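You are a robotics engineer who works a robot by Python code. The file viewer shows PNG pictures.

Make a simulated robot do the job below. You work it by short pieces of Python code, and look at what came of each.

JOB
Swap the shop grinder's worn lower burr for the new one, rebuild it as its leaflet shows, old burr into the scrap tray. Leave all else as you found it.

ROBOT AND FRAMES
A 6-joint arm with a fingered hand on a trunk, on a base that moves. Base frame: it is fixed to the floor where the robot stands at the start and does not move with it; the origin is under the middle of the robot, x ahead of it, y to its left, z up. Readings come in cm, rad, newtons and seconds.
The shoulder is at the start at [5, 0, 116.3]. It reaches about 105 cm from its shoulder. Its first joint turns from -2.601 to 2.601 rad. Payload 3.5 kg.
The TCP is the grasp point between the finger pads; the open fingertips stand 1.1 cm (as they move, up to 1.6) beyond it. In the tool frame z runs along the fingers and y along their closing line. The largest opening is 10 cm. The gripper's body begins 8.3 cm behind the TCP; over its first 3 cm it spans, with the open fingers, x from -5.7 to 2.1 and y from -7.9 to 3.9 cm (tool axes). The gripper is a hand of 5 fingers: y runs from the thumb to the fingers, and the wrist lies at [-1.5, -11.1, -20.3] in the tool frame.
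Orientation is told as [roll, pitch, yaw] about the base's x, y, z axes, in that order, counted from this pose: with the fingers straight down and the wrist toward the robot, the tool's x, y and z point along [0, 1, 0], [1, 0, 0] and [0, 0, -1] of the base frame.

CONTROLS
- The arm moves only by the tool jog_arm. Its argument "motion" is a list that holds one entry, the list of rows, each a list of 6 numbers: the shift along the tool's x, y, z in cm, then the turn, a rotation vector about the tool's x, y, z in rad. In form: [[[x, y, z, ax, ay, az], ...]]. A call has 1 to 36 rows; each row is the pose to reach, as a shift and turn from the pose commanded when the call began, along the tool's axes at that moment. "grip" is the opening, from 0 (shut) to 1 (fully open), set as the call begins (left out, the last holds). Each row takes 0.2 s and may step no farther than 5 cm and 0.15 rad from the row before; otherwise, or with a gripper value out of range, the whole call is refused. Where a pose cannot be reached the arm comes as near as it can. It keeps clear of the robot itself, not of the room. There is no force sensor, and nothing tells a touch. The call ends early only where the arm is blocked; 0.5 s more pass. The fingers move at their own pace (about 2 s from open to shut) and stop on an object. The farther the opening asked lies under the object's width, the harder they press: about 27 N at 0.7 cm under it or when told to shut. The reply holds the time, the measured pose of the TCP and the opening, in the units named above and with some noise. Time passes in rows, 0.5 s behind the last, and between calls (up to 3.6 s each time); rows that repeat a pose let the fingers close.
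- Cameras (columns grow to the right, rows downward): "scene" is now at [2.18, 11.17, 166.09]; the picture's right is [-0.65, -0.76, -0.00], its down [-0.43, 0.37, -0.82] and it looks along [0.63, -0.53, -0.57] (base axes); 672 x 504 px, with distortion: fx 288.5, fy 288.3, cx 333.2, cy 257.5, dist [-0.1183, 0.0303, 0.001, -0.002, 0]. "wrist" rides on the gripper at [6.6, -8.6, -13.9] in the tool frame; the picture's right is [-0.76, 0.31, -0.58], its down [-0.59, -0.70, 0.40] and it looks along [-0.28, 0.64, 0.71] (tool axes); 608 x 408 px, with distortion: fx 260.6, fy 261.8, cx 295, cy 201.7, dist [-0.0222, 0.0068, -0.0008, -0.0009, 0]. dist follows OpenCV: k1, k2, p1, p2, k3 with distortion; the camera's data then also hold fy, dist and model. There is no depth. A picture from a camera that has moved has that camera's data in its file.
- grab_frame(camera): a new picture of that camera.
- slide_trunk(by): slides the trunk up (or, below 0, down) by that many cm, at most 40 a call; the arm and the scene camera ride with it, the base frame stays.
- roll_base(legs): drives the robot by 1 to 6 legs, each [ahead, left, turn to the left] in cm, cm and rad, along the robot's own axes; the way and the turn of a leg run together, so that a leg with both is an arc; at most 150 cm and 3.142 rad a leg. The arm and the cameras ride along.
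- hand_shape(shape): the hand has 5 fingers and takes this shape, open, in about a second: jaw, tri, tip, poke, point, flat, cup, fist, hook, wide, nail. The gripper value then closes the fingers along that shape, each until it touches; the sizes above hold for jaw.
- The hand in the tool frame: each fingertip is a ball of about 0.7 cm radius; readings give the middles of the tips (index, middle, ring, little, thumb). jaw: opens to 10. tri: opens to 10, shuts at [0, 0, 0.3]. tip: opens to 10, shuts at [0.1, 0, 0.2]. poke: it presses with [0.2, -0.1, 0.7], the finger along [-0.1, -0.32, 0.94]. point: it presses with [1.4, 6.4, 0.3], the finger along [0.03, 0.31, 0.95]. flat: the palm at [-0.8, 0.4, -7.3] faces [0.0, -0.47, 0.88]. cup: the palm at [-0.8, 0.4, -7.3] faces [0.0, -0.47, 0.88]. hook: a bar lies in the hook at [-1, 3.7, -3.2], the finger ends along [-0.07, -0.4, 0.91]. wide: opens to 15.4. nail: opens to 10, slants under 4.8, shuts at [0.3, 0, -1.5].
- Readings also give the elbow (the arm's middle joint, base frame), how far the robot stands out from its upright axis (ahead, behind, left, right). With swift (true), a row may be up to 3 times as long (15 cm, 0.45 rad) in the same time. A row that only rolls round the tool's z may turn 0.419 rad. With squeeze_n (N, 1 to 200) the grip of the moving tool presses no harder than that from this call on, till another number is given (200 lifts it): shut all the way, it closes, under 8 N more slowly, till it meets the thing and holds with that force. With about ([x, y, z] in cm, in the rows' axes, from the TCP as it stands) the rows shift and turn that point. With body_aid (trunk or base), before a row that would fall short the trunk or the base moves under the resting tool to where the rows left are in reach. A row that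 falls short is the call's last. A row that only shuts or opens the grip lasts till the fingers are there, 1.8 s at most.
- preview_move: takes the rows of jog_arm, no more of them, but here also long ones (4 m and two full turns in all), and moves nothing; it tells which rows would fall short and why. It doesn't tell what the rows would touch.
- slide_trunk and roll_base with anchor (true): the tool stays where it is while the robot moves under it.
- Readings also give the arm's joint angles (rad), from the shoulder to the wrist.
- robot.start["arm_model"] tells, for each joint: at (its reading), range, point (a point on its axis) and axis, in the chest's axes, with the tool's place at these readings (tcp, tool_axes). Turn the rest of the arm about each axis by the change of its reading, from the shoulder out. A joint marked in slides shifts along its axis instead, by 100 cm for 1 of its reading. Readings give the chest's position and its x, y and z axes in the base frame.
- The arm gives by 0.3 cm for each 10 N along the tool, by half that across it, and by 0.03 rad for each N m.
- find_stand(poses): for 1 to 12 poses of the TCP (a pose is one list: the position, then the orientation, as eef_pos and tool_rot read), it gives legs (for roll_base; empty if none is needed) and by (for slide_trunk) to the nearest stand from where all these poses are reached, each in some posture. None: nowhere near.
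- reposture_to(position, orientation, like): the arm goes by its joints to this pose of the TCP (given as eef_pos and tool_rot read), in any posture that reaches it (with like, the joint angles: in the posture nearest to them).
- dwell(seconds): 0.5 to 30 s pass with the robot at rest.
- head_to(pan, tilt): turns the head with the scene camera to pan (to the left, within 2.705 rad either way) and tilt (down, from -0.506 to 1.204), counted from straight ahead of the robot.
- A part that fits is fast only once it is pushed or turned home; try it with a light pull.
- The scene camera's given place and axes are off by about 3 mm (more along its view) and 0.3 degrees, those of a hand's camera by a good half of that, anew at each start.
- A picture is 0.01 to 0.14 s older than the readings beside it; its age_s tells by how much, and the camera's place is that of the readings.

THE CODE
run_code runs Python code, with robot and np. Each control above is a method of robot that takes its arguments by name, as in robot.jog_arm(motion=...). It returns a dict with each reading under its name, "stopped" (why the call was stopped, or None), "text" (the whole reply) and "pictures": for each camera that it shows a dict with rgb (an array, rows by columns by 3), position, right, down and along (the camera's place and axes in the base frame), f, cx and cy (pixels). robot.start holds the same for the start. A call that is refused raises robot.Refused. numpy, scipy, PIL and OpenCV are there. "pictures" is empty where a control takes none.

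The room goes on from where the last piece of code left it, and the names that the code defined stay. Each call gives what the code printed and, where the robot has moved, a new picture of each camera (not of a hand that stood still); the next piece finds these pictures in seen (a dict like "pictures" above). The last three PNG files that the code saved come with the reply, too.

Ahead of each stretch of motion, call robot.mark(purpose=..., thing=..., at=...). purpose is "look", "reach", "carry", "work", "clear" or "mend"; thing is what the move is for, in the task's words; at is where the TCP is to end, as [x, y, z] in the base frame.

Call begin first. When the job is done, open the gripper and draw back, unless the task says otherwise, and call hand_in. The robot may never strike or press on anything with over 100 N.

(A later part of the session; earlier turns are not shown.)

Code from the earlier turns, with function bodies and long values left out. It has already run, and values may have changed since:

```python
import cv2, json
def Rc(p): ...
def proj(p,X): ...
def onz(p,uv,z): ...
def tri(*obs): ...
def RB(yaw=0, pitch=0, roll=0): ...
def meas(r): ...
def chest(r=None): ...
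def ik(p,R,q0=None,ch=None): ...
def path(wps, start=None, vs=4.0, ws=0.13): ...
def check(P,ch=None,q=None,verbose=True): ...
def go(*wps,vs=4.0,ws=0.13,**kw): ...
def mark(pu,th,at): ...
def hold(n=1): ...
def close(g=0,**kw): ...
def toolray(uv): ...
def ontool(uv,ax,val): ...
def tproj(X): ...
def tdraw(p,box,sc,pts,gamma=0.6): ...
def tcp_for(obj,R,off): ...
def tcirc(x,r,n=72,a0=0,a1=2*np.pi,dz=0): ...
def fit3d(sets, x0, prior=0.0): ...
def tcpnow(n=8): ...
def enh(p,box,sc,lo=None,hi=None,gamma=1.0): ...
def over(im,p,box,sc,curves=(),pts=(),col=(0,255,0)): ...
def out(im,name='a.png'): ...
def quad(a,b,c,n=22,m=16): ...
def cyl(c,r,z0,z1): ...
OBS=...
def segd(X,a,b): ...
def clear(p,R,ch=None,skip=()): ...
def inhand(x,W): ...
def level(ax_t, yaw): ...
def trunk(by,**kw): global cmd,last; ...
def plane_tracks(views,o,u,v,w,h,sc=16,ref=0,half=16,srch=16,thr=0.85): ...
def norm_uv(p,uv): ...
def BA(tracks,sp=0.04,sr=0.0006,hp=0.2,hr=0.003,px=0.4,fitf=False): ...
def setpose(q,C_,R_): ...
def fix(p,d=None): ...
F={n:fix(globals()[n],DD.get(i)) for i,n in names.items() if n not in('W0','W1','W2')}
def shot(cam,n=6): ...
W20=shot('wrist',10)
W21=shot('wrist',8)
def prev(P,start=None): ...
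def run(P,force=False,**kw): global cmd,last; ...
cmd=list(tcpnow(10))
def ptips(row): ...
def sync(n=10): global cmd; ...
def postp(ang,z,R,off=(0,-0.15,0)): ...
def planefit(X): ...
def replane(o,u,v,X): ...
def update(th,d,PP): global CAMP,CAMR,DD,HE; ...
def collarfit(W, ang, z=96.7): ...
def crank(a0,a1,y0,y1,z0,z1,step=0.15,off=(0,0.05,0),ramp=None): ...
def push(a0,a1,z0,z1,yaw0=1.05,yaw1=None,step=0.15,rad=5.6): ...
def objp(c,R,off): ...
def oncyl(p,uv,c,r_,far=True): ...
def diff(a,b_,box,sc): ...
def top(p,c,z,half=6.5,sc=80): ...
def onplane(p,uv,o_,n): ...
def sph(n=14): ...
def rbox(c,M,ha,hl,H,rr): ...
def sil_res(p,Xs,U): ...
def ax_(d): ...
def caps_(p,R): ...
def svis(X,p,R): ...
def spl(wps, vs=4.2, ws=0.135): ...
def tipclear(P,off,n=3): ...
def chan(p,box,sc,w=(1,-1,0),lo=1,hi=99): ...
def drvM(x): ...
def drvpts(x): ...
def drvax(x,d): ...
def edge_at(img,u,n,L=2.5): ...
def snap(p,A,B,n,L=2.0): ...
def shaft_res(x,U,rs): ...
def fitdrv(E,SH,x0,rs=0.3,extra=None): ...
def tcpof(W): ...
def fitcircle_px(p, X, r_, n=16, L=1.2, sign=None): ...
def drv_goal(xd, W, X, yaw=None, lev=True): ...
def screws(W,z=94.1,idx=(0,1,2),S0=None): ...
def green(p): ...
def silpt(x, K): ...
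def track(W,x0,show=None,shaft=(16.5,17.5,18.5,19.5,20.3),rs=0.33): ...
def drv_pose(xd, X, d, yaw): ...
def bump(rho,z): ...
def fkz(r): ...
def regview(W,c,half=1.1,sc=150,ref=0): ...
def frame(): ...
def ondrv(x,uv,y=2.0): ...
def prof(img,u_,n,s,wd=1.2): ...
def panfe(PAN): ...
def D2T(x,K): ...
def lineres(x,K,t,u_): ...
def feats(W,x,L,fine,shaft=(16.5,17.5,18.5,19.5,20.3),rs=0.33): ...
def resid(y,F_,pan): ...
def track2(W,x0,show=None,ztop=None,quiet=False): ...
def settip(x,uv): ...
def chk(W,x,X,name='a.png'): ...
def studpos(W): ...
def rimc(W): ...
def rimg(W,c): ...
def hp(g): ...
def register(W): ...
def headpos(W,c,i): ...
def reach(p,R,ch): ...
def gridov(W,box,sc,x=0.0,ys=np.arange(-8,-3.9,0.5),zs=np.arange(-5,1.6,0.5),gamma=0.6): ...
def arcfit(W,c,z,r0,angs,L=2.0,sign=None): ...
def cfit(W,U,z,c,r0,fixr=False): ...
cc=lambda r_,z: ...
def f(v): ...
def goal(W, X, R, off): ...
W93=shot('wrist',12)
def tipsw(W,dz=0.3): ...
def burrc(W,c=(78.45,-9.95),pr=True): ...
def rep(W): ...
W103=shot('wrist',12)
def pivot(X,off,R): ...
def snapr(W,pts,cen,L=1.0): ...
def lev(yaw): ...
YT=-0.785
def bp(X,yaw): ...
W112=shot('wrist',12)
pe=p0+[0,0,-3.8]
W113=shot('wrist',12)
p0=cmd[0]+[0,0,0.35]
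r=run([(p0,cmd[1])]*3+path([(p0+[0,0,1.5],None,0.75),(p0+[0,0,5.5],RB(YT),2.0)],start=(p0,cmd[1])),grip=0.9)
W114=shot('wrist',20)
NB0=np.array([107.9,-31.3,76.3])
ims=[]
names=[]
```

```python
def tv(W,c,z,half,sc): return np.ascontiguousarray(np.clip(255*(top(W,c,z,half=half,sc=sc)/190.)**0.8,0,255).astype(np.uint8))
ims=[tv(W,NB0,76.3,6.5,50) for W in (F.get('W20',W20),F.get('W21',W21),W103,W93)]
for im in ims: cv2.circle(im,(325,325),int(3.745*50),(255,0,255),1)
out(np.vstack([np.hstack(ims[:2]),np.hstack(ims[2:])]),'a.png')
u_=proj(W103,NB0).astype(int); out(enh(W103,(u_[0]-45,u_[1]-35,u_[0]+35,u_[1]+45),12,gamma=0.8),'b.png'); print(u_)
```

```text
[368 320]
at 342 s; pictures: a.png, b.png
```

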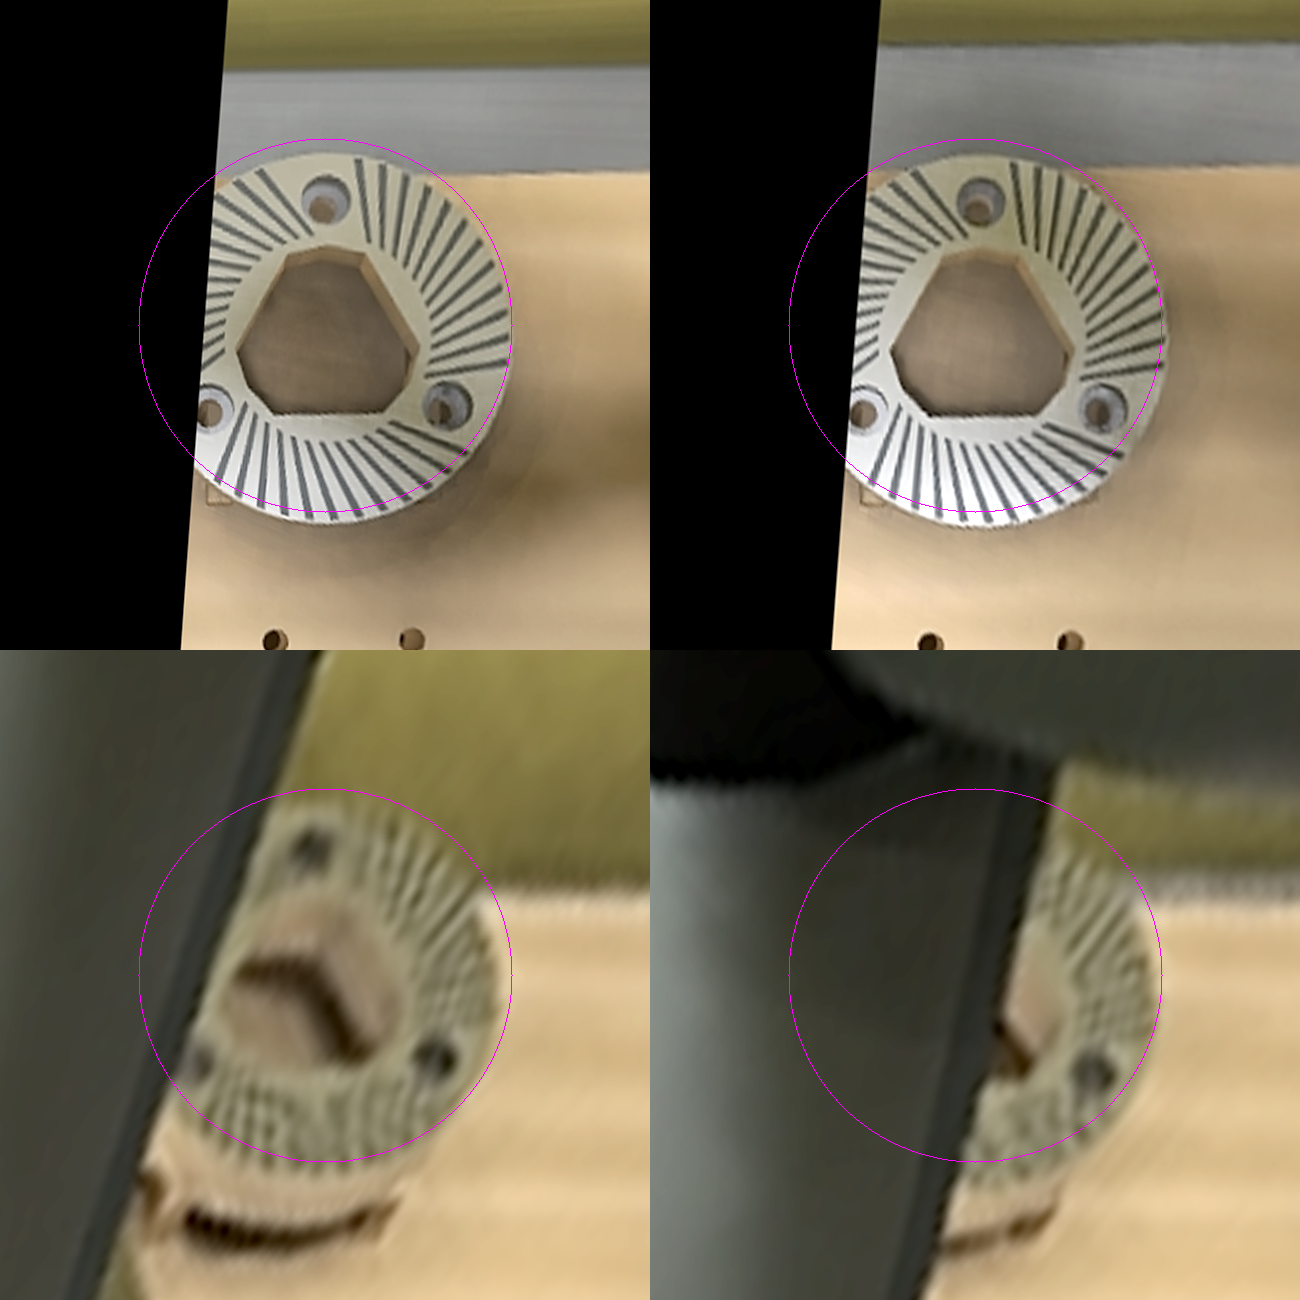

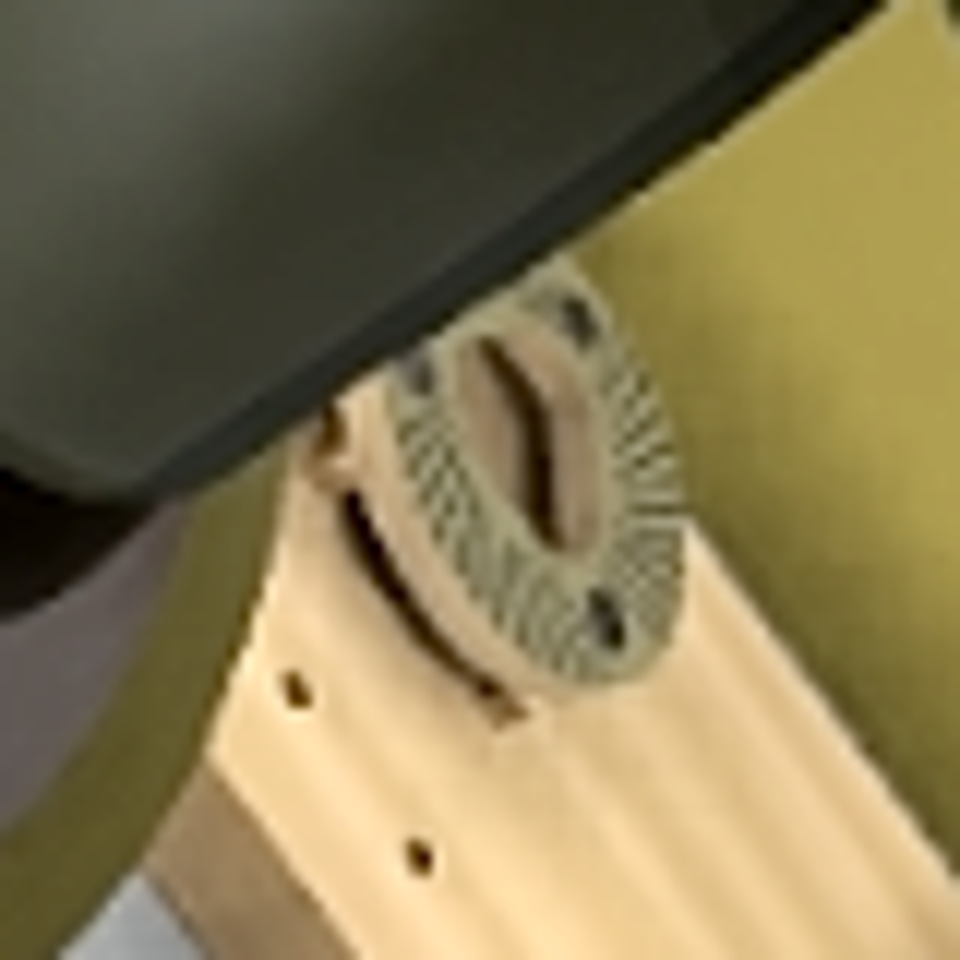

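```python
S=shot('scene',8)
print('bench corner',onz(S,(155.5,347),72),'wall foot',onz(S,(207,400),0),onz(S,(168,495),0), 'leg',onz(S,(226,394),0))
Wa=F.get('W20',W20); Wb=F.get('W21',W21)
def holepx(W,z,pts): return [proj(W,[NB0[0]+(325-y)/50,NB0[1]+(325-x)/50,z]) for x,y in pts]
ha=holepx(Wa,76.3,[(325,199),(449,406)]); hb_=holepx(Wb,76.3,[(331,200),(454,409)]); hc=holepx(W103,76.3,[(313,199),(436,407)]); 
for i in range(2): print(tri((Wa,ha[i]),(Wb,hb_[i]),(W103,hc[i])))
NB=np.array([107.65,-31.3,76.25])
def pickpose(yaw,dz=0): R=RB(yaw,0.06); return NB+[0,0,0.05+dz]+R@[0,0.4,0],R
res=[]
for a in (20,23,26):
  for l in (-30,-25,-20,-15,-10,-5,0,5,8):
    ch=(np.array([a,l,121.]),np.eye(3)); best=[]
    for y in np.arange(-1.3,0.4,0.1):
        if reach(*pickpose(y),ch)>80.4: continue
        best.append((min(clear(*pickpose(y,dz),ch)[0] for dz in (0,2,4,7,10,15)),round(y,1)))
    if best: print(a,l,max(best))
```

```text
bench corner [59.999 44.223 72.   ] wall foot [60.035 50.141  0.   ] [15.244 57.356  0.   ] leg [63.904 40.035  0.   ]
(array([110.509, -31.302,  76.156]), [0.03, 0.15, 0.17])
(array([106.308, -33.767,  76.21 ]), [0.04, 0.15, 0.18])
20 -30 ((0.3, 'cold', 'cam'), np.float64(-1.0))
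20 -25 ((0.3, 'cold', 'cam'), np.float64(-1.0))
20 -20 ((0.3, 'cold', 'cam'), np.float64(-1.0))
20 -15 ((0.3, 'shop', 'inner'), np.float64(-0.5))
20 -10 ((0.4, 'shop', 'inner'), np.float64(-0.4))
23 -30 ((1.2, 'cold', 'cam'), np.float64(-1.2))
23 -25 ((1.2, 'cold', 'cam'), np.float64(-1.2))
23 -20 ((1.2, 'cold', 'cam'), np.float64(-1.2))
23 -15 ((1.2, 'cold', 'cam'), np.float64(-1.2))
23 -10 ((1.2, 'cold', 'cam'), np.float64(-1.2))
23 -5 ((0.9, 'cold', 'cam'), np.float64(-0.4))
23 0 ((1.4, 'shop', 'inner'), np.float64(-0.3))
26 -30 ((1.2, 'cold', 'cam'), np.float64(-1.2))
26 -25 ((1.2, 'cold', 'cam'), np.float64(-1.2))
26 -20 ((1.2, 'cold', 'cam'), np.float64(-1.2))
26 -15 ((1.2, 'cold', 'cam'), np.float64(-1.2))
26 -10 ((1.2, 'cold', 'cam'), np.float64(-1.2))
26 -5 ((1.2, 'cold', 'cam'), np.float64(-1.2))
26 0 ((1.6, 'cold', 'cam'), np.float64(-0.3))
26 5 ((1.7, 'wall', 'palm'), np.float64(-0.2))
26 8 ((0.4, 'cold', 'cam'), np.float64(-0.5))
at 342 s; pictures: none, as the robot has not moved
```

```python
ch1=(np.array([22,-22,121.]),np.eye(3)); NB=np.array([107.68,-31.3,76.2])
for y in (-1.1,-1.2,-1.3,-1.4):
    print(y,'reach',round(reach(*pickpose(y),ch1),1),[ (dz,clear(pickpose(y,dz)[0]+[da,dl,0],pickpose(y)[1],ch1)) for dz,da,dl in ((0,0,0),(2.5,0,-0.3),(5,0,-1.5),(8,0,-2.5),(12,0,-2.5))])
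    print('   ',ik(*pickpose(y),ch=ch1),ik(np.array([78.4,-10,94.3]),RB(y,0.06),ch=ch1),ik(np.array([78.4,-10,101]),RB(y,0.06),ch=ch1))
S=shot('scene',12); bx=np.array((300,190,380,290)); im=enh(S,bx,11,gamma=0.9); out(over(im,S,bx,11,curves=[OBS['cold'],OBS['shop']]),'a.png')
```

```text
-1.1 reach 78.7 [(0, [(2.0, 'cold', 'wrist'), (2.4, 'shop', 'inner')]), (2.5, [(2.2, 'cold', 'cam'), (3.3, 'cold', 'wrist')]), (5, [(2.3, 'cold', 'cam'), (3.9, 'wall', 'cam')]), (8, [(2.9, 'cold', 'cam'), (3.8, 'wall', 'cam')]), (12, [(3.8, 'wall', 'cam'), (4.2, 'cold', 'cam')])]
    (array([ 0.021,  1.263,  0.   ,  0.307, -0.598, -1.045,  1.329]), []) (array([-0.415,  1.455,  0.   ,  0.021, -0.59 , -1.443,  1.589]), []) (array([-0.415,  1.59 ,  0.   ,  0.017, -0.584, -1.555,  1.514]), [])
-1.2 reach 79.5 [(0, [(1.1, 'cold', 'wrist'), (1.7, 'cold', 'flange')]), (2.5, [(2.4, 'cold', 'wrist'), (2.8, 'cold', 'flange')]), (5, [(2.9, 'wall', 'cam'), (3.0, 'cold', 'cam')]), (8, [(2.8, 'wall', 'cam'), (3.4, 'cold', 'cam')]), (12, [(2.9, 'wall', 'cam'), (4.6, 'cold', 'cam')])]
    (array([ 0.014,  1.266,  0.   ,  0.315, -0.61 , -1.106,  1.422]), []) (array([-0.418,  1.458,  0.   ,  0.031, -0.586, -1.502,  1.673]), []) (array([-0.418,  1.589,  0.   ,  0.027, -0.585, -1.612,  1.6  ]), [])
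-1.3 reach 80.3 [(0, [(0.3, 'cold', 'wrist'), (1.0, 'cold', 'flange')]), (2.5, [(1.5, 'cold', 'wrist'), (2.1, 'cold', 'flange')]), (5, [(1.9, 'wall', 'cam'), (3.3, 'cold', 'wrist')]), (8, [(2.0, 'wall', 'cam'), (4.1, 'cold', 'cam')]), (12, [(2.0, 'wall', 'cam'), (5.0, 'wall', 'palm')])]
    (array([ 0.008,  1.269,  0.   ,  0.323, -0.616, -1.167,  1.511]), []) (array([-0.419,  1.46 ,  0.   ,  0.041, -0.578, -1.559,  1.756]), []) (array([-0.419,  1.589,  0.   ,  0.037, -0.581, -1.667,  1.685]), [])
-1.4 reach 81.1 [(0, [(-0.5, 'cold', 'wrist'), (0.2, 'cold', 'flange')]), (2.5, [(0.7, 'cold', 'wrist'), (1.2, 'wall', 'cam')]), (5, [(1.1, 'wall', 'cam'), (2.5, 'cold', 'wrist')]), (8, [(1.2, 'wall', 'cam'), (4.8, 'cold', 'wrist')]), (12, [(1.3, 'wall', 'cam'), (5.3, 'wall', 'palm')])]
    (array([ 0.004,  1.273,  0.   ,  0.331, -0.616, -1.227,  1.597]), []) (array([-0.418,  1.462,  0.   ,  0.05 , -0.566, -1.614,  1.837]), []) (array([-0.418,  1.589,  0.   ,  0.047, -0.572, -1.721,  1.769]), [])
at 342 s; pictures: a.png
```

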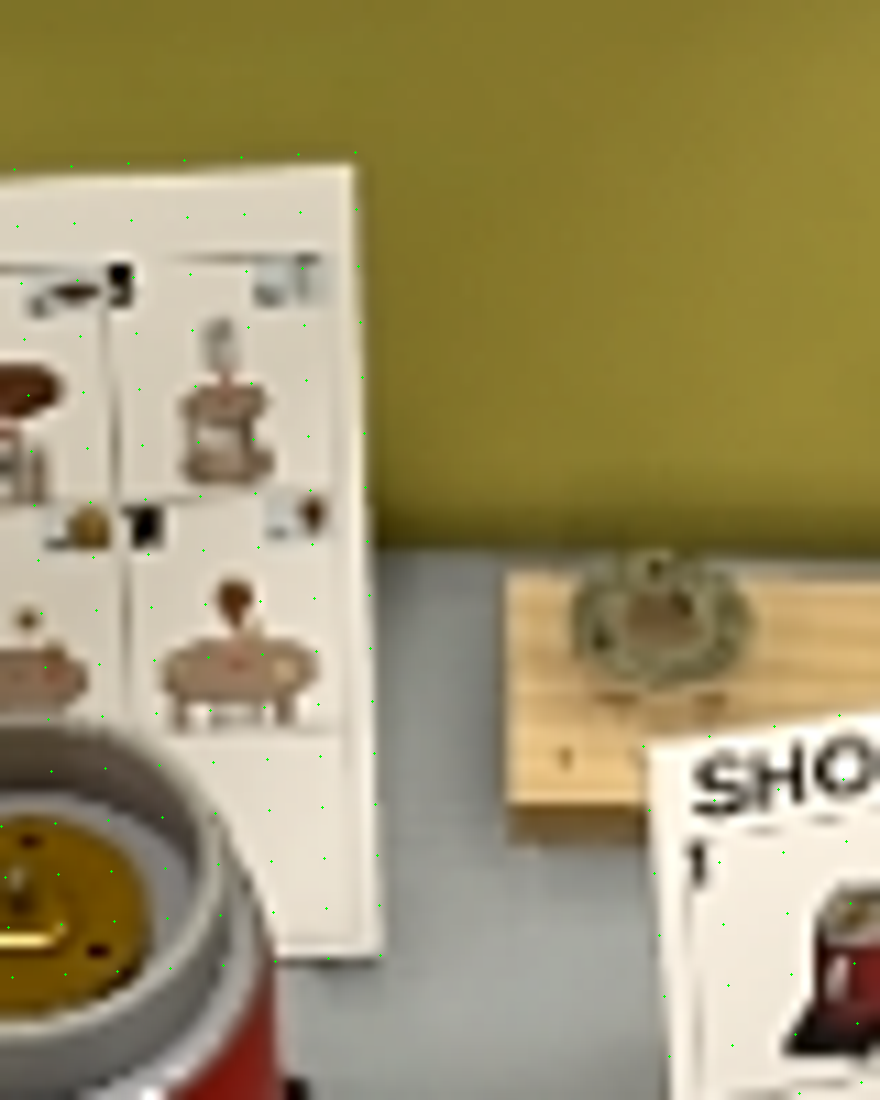

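```python
t_=np.linspace(0,6.283,40)
OBS['hopper']=np.vstack([np.c_[105.7+r_*np.cos(t_),-47.1+r_*np.sin(t_),0*t_+z] for z,r_ in ((86.8,6.6),(85,6.6),(83.3,6.6),(81.8,6.6),(79.5,5.3),(77,4))])
def clear2(p,R,ch=None,skip=()):
    caps={'index':([0.3,5.5,0],[0.8,5.3,-7],1.0),'curl':([-1,3.3,-3.5],[-4.3,2.5,-5],1.2),'side':([-4.6,3,-7],[-4.6,-3,-11],1.3),'thumb':([0,-5.8,0],[0,-4.5,-5],1.3)}
    res=clear(p,R,ch,skip)
    for on,X in OBS.items():
        if on in skip: continue
        for cn,(a,b,r_) in caps.items(): res.append((round(float(segd(X,p+R@np.array(a,float),p+R@np.array(b,float)).min()-r_),1),on,cn))
    return sorted(res)[:3]
ch1=(np.array([21.5,-20.5,121.]),np.eye(3)); YN=-1.1; RN=RB(YN,0.06); eyN=RN[:,1]*[1,1,0]
for sft in (0.4,1.1):
  for dz,da,dl in ((0,0,0),(2,0,0),(4,0,-0.3),(6,-0.5,-0.8),(8,-1,-1.2),(12,-2,-1.5),(18,-4,-1)):
    p=NB+[da,dl,0.3+dz]+sft*eyN; print(sft,dz,round(reach(p,RN,ch1),1),clear2(p,RN,ch1))
```

```text
0.4 0 79.2 [(1.8, 'hopper', 'palm'), (2.1, 'cold', 'wrist'), (2.4, 'hopper', 'side')]
0.4 2 78.6 [(1.8, 'hopper', 'palm'), (2.1, 'cold', 'cam'), (2.4, 'hopper', 'side')]
0.4 4 78.1 [(1.7, 'cold', 'cam'), (1.7, 'hopper', 'palm'), (2.2, 'hopper', 'side')]
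0.4 6 77.1 [(1.3, 'cold', 'cam'), (2.1, 'hopper', 'palm'), (2.5, 'hopper', 'curl')]
0.4 8 76.2 [(1.5, 'cold', 'cam'), (2.7, 'hopper', 'index'), (2.8, 'hopper', 'curl')]
0.4 12 74.6 [(2.3, 'hopper', 'index'), (3.7, 'cold', 'cam'), (5.1, 'hopper', 'curl')]
0.4 18 71.8 [(7.0, 'hopper', 'index'), (7.9, 'wall', 'cam'), (7.9, 'wall', 'index')]
1.1 0 79.5 [(1.3, 'hopper', 'palm'), (1.8, 'hopper', 'side'), (2.3, 'cold', 'wrist')]
1.1 2 78.9 [(1.3, 'hopper', 'palm'), (1.8, 'hopper', 'side'), (2.6, 'hopper', 'curl')]
1.1 4 78.4 [(1.2, 'hopper', 'palm'), (1.5, 'hopper', 'side'), (2.3, 'cold', 'cam')]
1.1 6 77.5 [(1.6, 'hopper', 'palm'), (1.9, 'hopper', 'curl'), (2.0, 'cold', 'cam')]
1.1 8 76.6 [(2.1, 'cold', 'cam'), (2.3, 'hopper', 'curl'), (2.3, 'hopper', 'index')]
1.1 12 74.9 [(2.0, 'hopper', 'index'), (4.1, 'cold', 'cam'), (4.7, 'hopper', 'curl')]
1.1 18 72.2 [(6.8, 'hopper', 'index'), (7.5, 'wall', 'cam'), (7.6, 'wall', 'index')]
at 342 s; pictures: none, as the robot has not moved
```

```python
print(NB,YN,RN,eyN,ch1)
print({k:(v.min(0),v.max(0)) for k,v in OBS.items()})
S115=shot('scene'); W115=shot('wrist')
from PIL import Image
Image.fromarray(np.clip(S115['rgb'],0,255).astype(np.uint8)).resize((1344,1008),Image.BICUBIC).save('s.png')
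Image.fromarray(np.clip(W115['rgb'],0,255).astype(np.uint8)).resize((1216,816),Image.BICUBIC).save('w.png')
```

```text
[107.68 -31.3   76.2 ] -1.1 [[ 0.891  0.453 -0.027]
 [ 0.454 -0.89   0.053]
 [ 0.    -0.06  -0.998]] [ 0.453 -0.89  -0.   ] (array([ 21.5, -20.5, 121. ]), array([[1., 0., 0.],
       [0., 1., 0.],
       [0., 0., 1.]]))
{'shop': (array([ 66.8, -72.8,  72.4]), array([ 90.8, -28.2,  98.6])), 'cold': (array([ 89.7, -20.3,  72.4]), array([109.3,  22.8,  98.6])), 'grinder': (array([ 71.665, -16.754,  73.   ]), array([85.6  , -2.786, 96.5  ])), 'wall': (array([ 116., -140.,   72.]), array([116.,  40., 150.])), 'drivers': (array([  64.426, -108.297,   79.   ]), array([ 70.   , -96.507,  94.5  ])), 'hopper': (array([ 99.121, -53.695,  77.   ]), array([112.3  , -40.505,  86.8  ]))}
at 342 s; pictures: s.png, w.png
```

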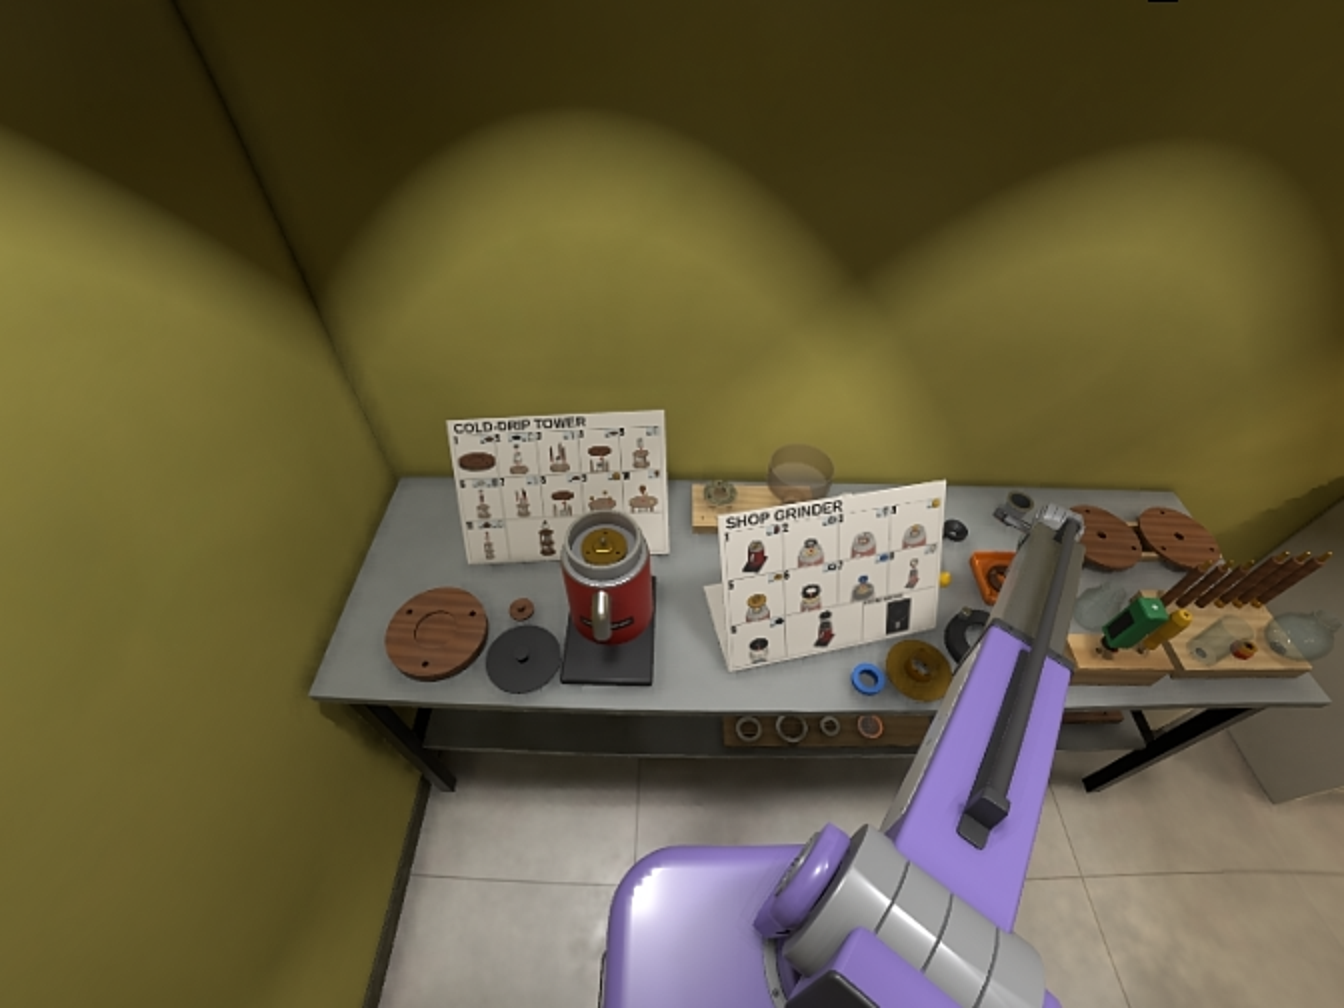

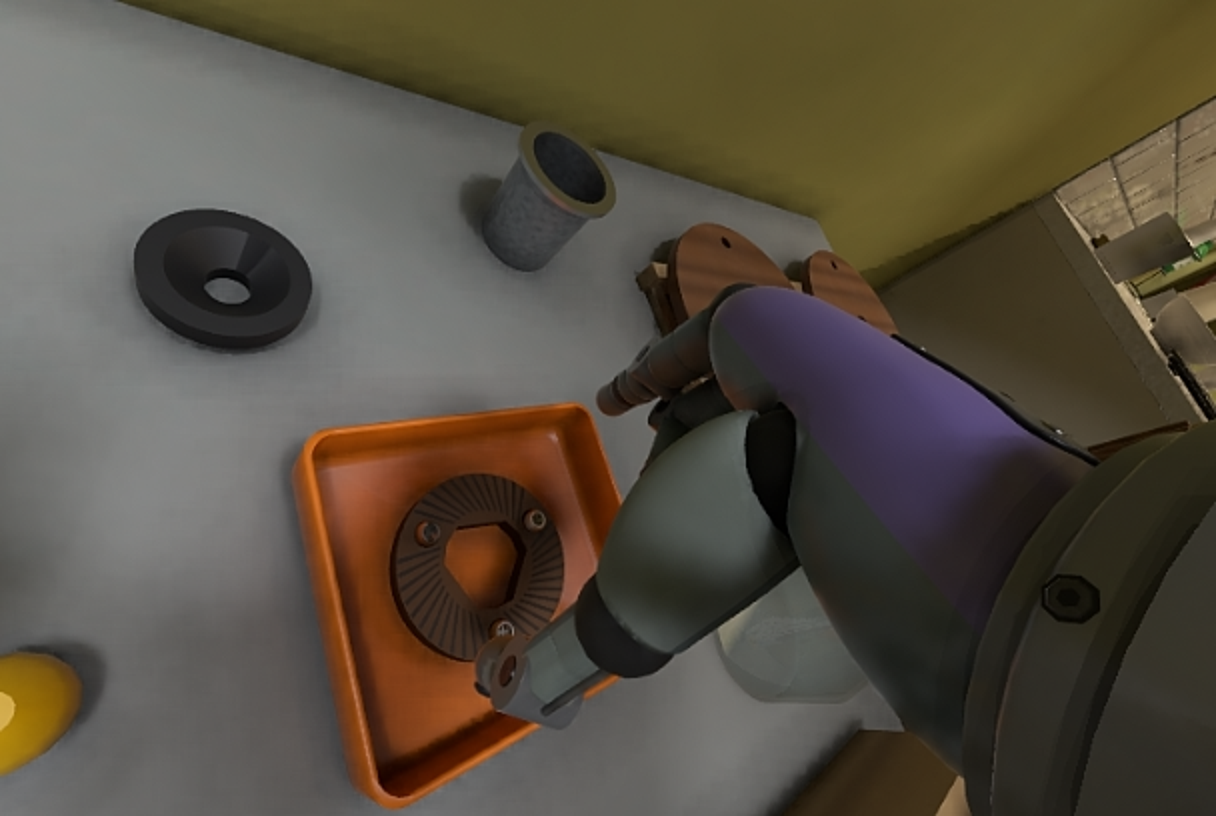

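```python
P=spl([((88.0,-91,88),RB(-0.8)),((87.5,-84,101),RB(-0.9,0.02)),((87,-68,106),RB(-1.0,0.04)),((86,-50,106),RN)])
check(P); print(prev(P))
for p,R in P: print(p, clear2(p,R), round(reach(p,R,chest()),1))
print('S1')
c0=cmd
for dz,da,dl in [(29.75,-17,-0.7),(24,-9,-0.8),(18,-4,-1),(12,-2,-1.5),(8,-1,-1.2),(6,-.5,-.8),(4,0,-.3),(0,0,0)]:
    p,R=pickpose(YN,dz); p=p+[da,dl,0]
    q,bad=ik(p,R,None,ch1); print(p,q,bad,clear2(p,R,ch1),round(reach(p,R,ch1),1))
```

```text
14 / 15 [ 86. -50. 106.] q [ 0.082  1.674  0.     0.106 -0.506 -1.374  1.062]  []
(True, 'every row is in reach\nfingertips at the last pose, as now bent (base frame): [[69.2, -77.4, 105.6], [67.2, -71.7, 109.4], [65.7, -71.4, 110.2], [64.7, -71.7, 111.0], [67.3, -67.2, 106.0]]')
[ 88.108 -91.434  83.156] [(9.0, 'shop', 'cam'), (12.3, 'drivers', 'flange'), (12.9, 'drivers', 'side')] 75.7
[ 88.023 -91.102  87.067] [(9.7, 'shop', 'cam'), (12.9, 'drivers', 'palm'), (13.4, 'drivers', 'side')] 74.7
[ 87.917 -90.37   90.915] [(10.4, 'shop', 'cam'), (14.4, 'drivers', 'palm'), (14.4, 'shop', 'thumb')] 73.6
[ 87.795 -88.908  94.552] [(11.6, 'shop', 'cam'), (13.6, 'shop', 'thumb'), (15.9, 'shop', 'flange')] 72.3
[ 87.662 -86.902  97.92 ] [(12.6, 'shop', 'thumb'), (13.1, 'shop', 'cam'), (15.9, 'shop', 'flange')] 70.9
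[ 87.513 -84.261 100.804] [(11.2, 'shop', 'thumb'), (14.9, 'shop', 'cam'), (15.7, 'shop', 'palm')] 69.4
[ 87.381 -80.887 102.794] [(9.4, 'shop', 'thumb'), (14.7, 'shop', 'palm'), (15.3, 'shop', 'index')] 67.7
[ 87.278 -77.252 104.269] [(8.3, 'shop', 'thumb'), (12.4, 'shop', 'index'), (13.5, 'shop', 'curl')] 66.0
[ 87.178 -73.476 105.335] [(8.3, 'shop', 'thumb'), (9.8, 'shop', 'index'), (11.7, 'shop', 'curl')] 64.5
[ 87.059 -69.601 105.934] [(7.6, 'shop', 'index'), (8.2, 'shop', 'thumb'), (10.4, 'shop', 'curl')] 63.0
[ 86.902 -65.679 106.   ] [(6.3, 'shop', 'index'), (7.8, 'shop', 'thumb'), (9.9, 'shop', 'curl')] 61.7
[ 86.712 -61.757 106.   ] [(6.2, 'shop', 'index'), (7.4, 'shop', 'thumb'), (9.8, 'shop', 'curl')] 60.6
[ 86.495 -57.837 106.   ] [(6.2, 'shop', 'index'), (7.1, 'shop', 'thumb'), (9.7, 'shop', 'curl')] 59.7
[ 86.256 -53.918 106.   ] [(6.2, 'shop', 'index'), (6.9, 'shop', 'thumb'), (9.6, 'shop', 'curl')] 59.0
[ 86. -50. 106.] [(6.2, 'shop', 'index'), (6.7, 'shop', 'thumb'), (9.5, 'shop', 'curl')] 58.6
S1
[ 90.861 -32.356 105.976] [ 0.065  1.671  0.     0.109 -0.506 -1.372  1.061] [] [(9.0, 'shop', 'thumb'), (11.1, 'shop', 'index'), (11.9, 'shop', 'curl')] 58.9
[ 98.861 -32.456 100.226] [ 0.059  1.573  0.     0.186 -0.519 -1.289  1.116] [] [(12.7, 'hopper', 'index'), (12.8, 'wall', 'cam'), (12.9, 'shop', 'curl')] 66.6
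[103.861 -32.656  94.226] [ 0.057  1.489  0.     0.238 -0.533 -1.218  1.162] [] [(6.8, 'hopper', 'index'), (7.9, 'wall', 'cam'), (7.9, 'wall', 'index')] 71.9
[105.861 -33.156  88.226] [ 0.063  1.411  0.     0.266 -0.548 -1.148  1.2  ] [] [(2.2, 'hopper', 'index'), (3.5, 'cold', 'cam'), (4.9, 'hopper', 'curl')] 74.6
[106.861 -32.856  84.226] [ 0.058  1.362  0.     0.283 -0.562 -1.108  1.234] [] [(1.5, 'cold', 'cam'), (2.7, 'hopper', 'curl'), (2.7, 'hopper', 'index')] 76.3
[107.361 -32.456  82.226] [ 0.052  1.337  0.     0.292 -0.57  -1.091  1.254] [] [(1.3, 'cold', 'cam'), (1.9, 'hopper', 'palm'), (2.4, 'hopper', 'side')] 77.2
[107.861 -31.956  80.226] [ 0.045  1.314  0.     0.301 -0.578 -1.075  1.275] [] [(1.6, 'hopper', 'palm'), (1.7, 'cold', 'cam'), (2.1, 'hopper', 'side')] 78.2
[107.861 -31.656  76.226] [ 0.041  1.265  0.     0.312 -0.594 -1.036  1.309] [] [(1.8, 'hopper', 'palm'), (2.0, 'cold', 'wrist'), (2.4, 'hopper', 'side')] 79.3
at 342 s; pictures: scene, wrist
```

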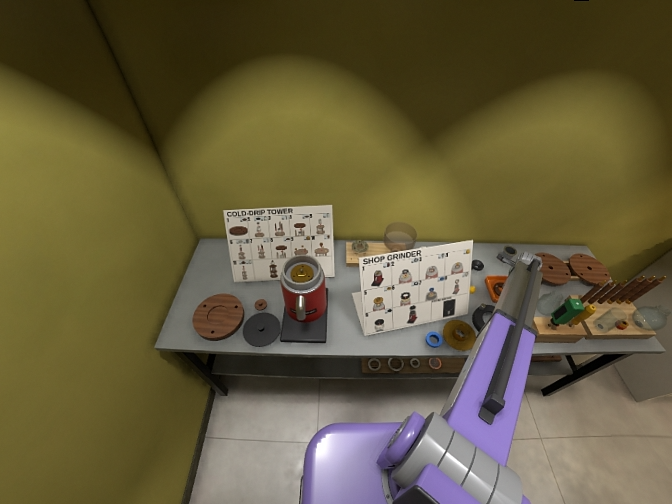

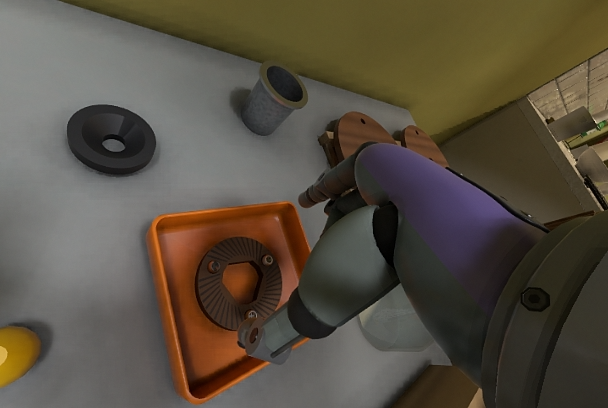

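```python
mark('reach','new lower burr',NB)
run(P,grip=1.0)
r=robot.roll_base(legs=[[4.9,18,0]]); last=r; print(r['stopped'],r['robot x, y, heading'],chest()[0],meas(r)[0])
cmd=list(meas(last)); sync(); print(cmd)
S116=shot('scene'); W116=shot('wrist')
Image.fromarray(np.clip(W116['rgb'],0,255).astype(np.uint8)).resize((1216,816),Image.BICUBIC).save('w.png')
```

```text
t 346.4 pos [ 86.085 -50.134 106.1  ] err [ 0.085 -0.134  0.1  ] rerr [-4. -2.  2.] gap 9.96 q [0.086, 1.676, 0.0, 0.108, -0.508, -1.374, 1.058]
None [14.58, -25.1, -0.272] [ 21.379 -19.782 121.04 ] [ 90.723 -31.708 106.18 ]
sync shift [-0.027  0.158 -0.015] mrad [-1.9 -0.3  0.7] rms 0.028
[array([ 90.696, -31.55 , 106.165]), array([[ 0.89 ,  0.456, -0.026],
       [ 0.457, -0.888,  0.051],
       [ 0.   , -0.057, -0.998]])]
at 348 s; pictures: scene, wrist, w.png
```

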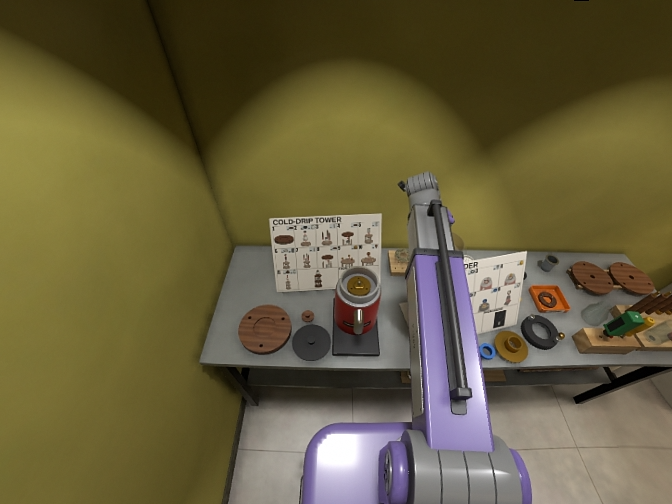

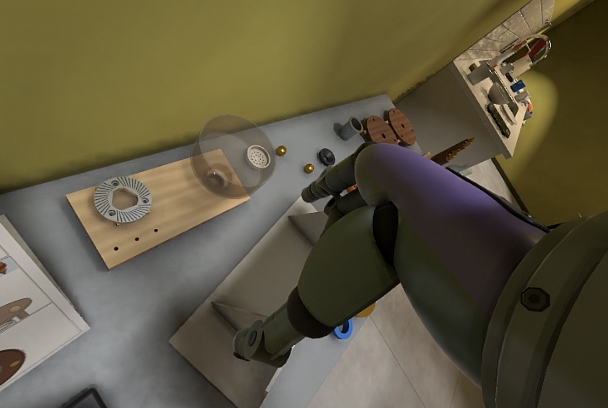

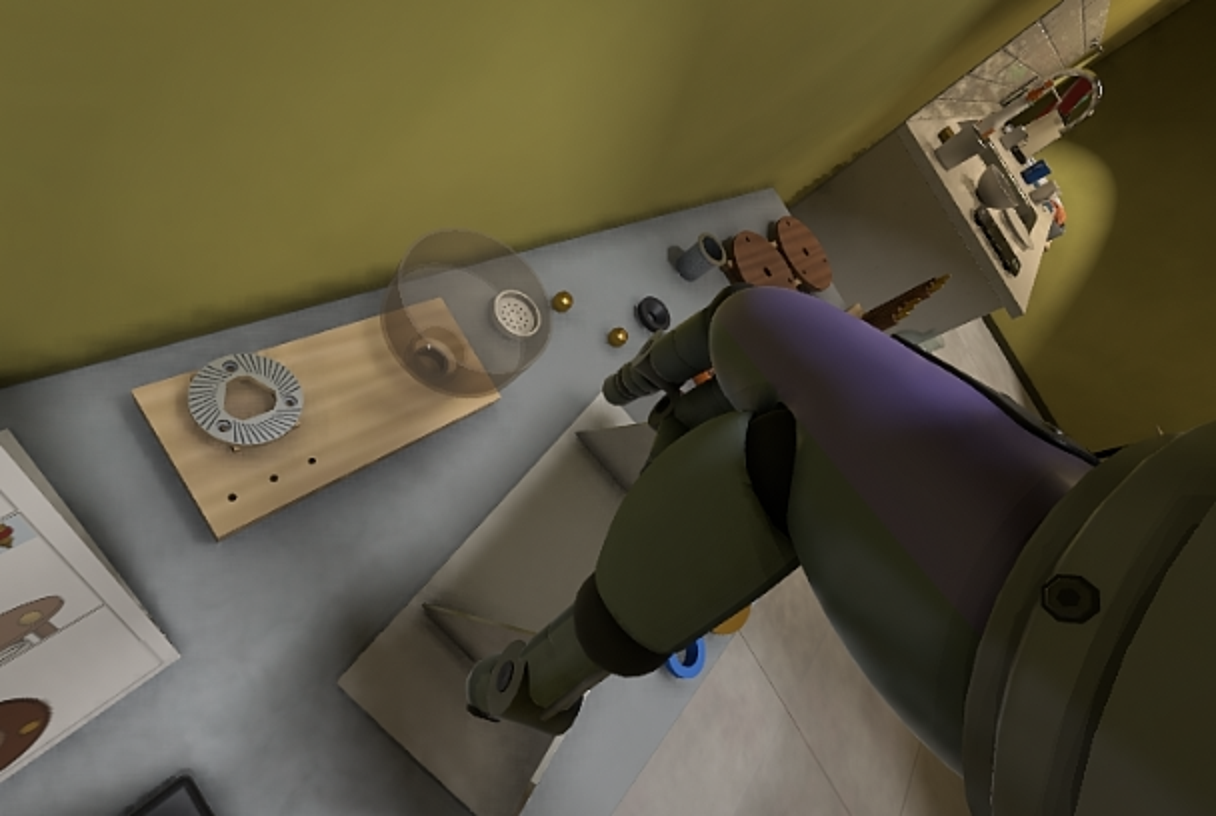

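```python
W=W116; box=np.array([0,100,300,400]); sc=4
im=enh(W,box,sc)
cur=[tcirc(np.r_[NB,0,0],3.745),tcirc([105.7,-47.1,86.8,0,0],6.57),OBS['cold'][::3]]
out(over(im,W,box,sc,cur,[NB]))
S=S116; box=np.array([240,180,560,400]); sc=4
im=enh(S,box,sc)
out(over(im,S,box,sc,[tcirc([78.47,-9.95,95.75,0,0],6.25),tcirc([68.19,5.8,73.4,0,0],6.9),tcirc([87.8,-91.4,73.6,0,0],3.745),OBS['cold'][::3]],[(109.3,-19.1,98),(90.8,-69.3,98.5)]),'b.png')
```

```text
Traceback (most recent call last):
  File "code188", line 4, in <module>
    out(over(im,W,box,sc,cur,[NB]))
        ~~~~^^^^^^^^^^^^^^^^^^^^^^
  File "code30", line 10, in over
    for q in T(c): cv2.circle(im,(int(round(q[0])),int(round(q[1]))),1,col,-1)
                   ~~~~~~~~~~^^^^^^^^^^^^^^^^^^^^^^^^^^^^^^^^^^^^^^^^^^^^^^^^^
cv2.error: OpenCV(4.12.0) :-1: error: (-5:Bad argument) in function 'circle'
> Overload resolution failed:
>  - Can't parse 'center'. Sequence item with index 0 has a wrong type
>  - Can't parse 'center'. Sequence item with index 0 has a wrong type
at 348 s; pictures: none, as the robot has not moved
```

```python
def vis(p,X):
    X=np.atleast_2d(X); Y=(X-p['position'])@Rc(p); return X[(Y[:,2]>1)&(np.hypot(Y[:,0],Y[:,1])<1.6*Y[:,2])]
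W=W116; box=np.array([0,100,300,400]); sc=4
im=enh(W,box,sc)
cur=[tcirc(np.r_[NB,0,0],3.745),tcirc([105.7,-47.1,86.8,0,0],6.57),vis(W,OBS['cold'][::3])]
out(over(im,W,box,sc,cur,[NB]))
S=S116; box=np.array([240,180,560,400]); sc=4
im=enh(S,box,sc)
out(over(im,S,box,sc,[tcirc([78.47,-9.95,95.75,0,0],6.25),tcirc([68.19,5.8,73.4,0,0],6.9),tcirc([87.8,-91.4,73.6,0,0],3.745),OBS['cold'][::3]],[(109.3,-19.1,98),(90.8,-69.3,98.5)]),'b.png')
```

```text
at 348 s; pictures: a.png, b.png
```

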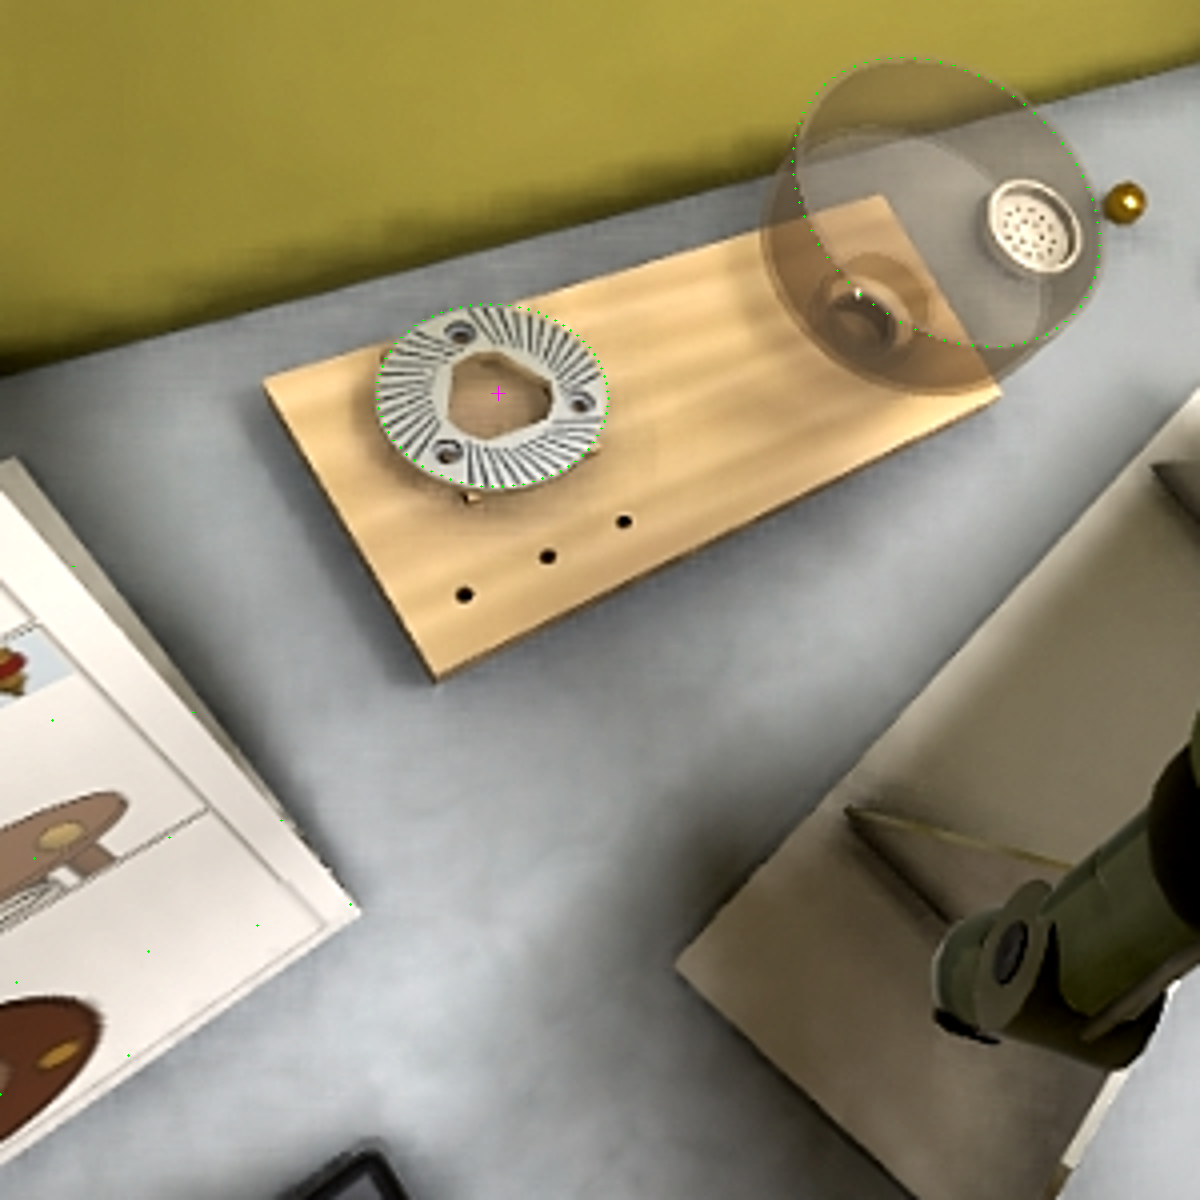

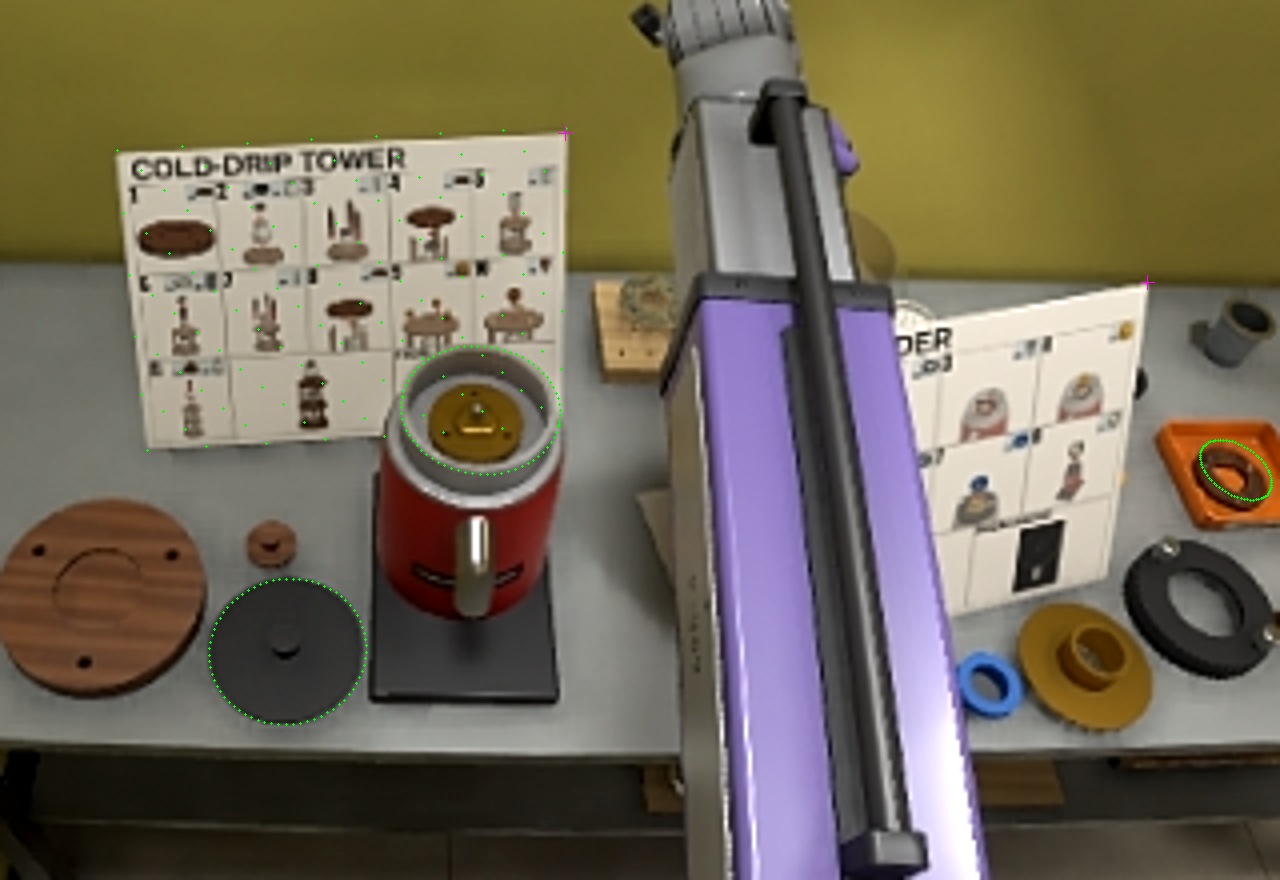

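```python
def pp(dz,da,dl):
    p,R=pickpose(YN,dz); return (p+[da,dl,0],R)
P=spl([pp(24,-9,-0.8),pp(18,-4,-1),pp(12,-2,-1.5),pp(9,-1.2,-1.35)],vs=3.6)
for p,R in P: print(p, clear2(p,R), round(reach(p,R,chest()),1))
print(prev(P))
run(P)
S117=shot('scene'); W117=shot('wrist')
W=W117; box=np.array([60,100,380,400]); sc=4
out(over(enh(W,box,sc),W,box,sc,[tcirc(np.r_[NB,0,0],3.745),vis(W,tcirc([105.7,-47.1,86.8,0,0],6.57))],[NB]))
out(enh(S117,np.array([340,160,500,300]),7),'b.png')
```

```text
[ 93.621 -31.943 104.408] [(10.1, 'shop', 'thumb'), (11.8, 'shop', 'curl'), (12.7, 'shop', 'palm')] 61.6
[ 96.379 -32.259 102.386] [(11.6, 'shop', 'thumb'), (12.1, 'shop', 'curl'), (12.9, 'shop', 'palm')] 64.3
[ 98.962 -32.461 100.131] [(12.6, 'hopper', 'index'), (12.7, 'wall', 'cam'), (12.8, 'wall', 'index')] 66.9
[101.385 -32.548  97.697] [(10.1, 'hopper', 'index'), (10.3, 'wall', 'cam'), (10.4, 'wall', 'index')] 69.4
[103.459 -32.625  94.966] [(7.5, 'hopper', 'index'), (8.3, 'wall', 'cam'), (8.3, 'wall', 'index')] 71.6
[104.807 -32.879  91.825] [(4.6, 'hopper', 'index'), (6.5, 'cold', 'cam'), (6.9, 'wall', 'cam')] 73.2
[105.77  -33.153  88.539] [(2.3, 'hopper', 'index'), (3.8, 'cold', 'cam'), (5.1, 'hopper', 'curl')] 74.7
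[106.661 -33.006  85.226] [(1.8, 'cold', 'cam'), (2.5, 'hopper', 'index'), (3.1, 'hopper', 'curl')] 76.1
(True, 'every row is in reach\nfingertips at the last pose, as now bent (base frame): [[93.9, -67.4, 85.0], [91.9, -61.2, 88.6], [90.4, -60.9, 89.4], [89.4, -61.3, 90.2], [91.8, -56.2, 85.3]]')
t 350.8 pos [106.848 -33.084  85.05 ] err [ 0.187 -0.078 -0.176] rerr [-1.  0.  3.] gap 9.96 q [0.091, 1.374, 0.0, 0.281, -0.559, -1.11, 1.213]
at 351 s; pictures: scene, wrist, a.png, b.png
```

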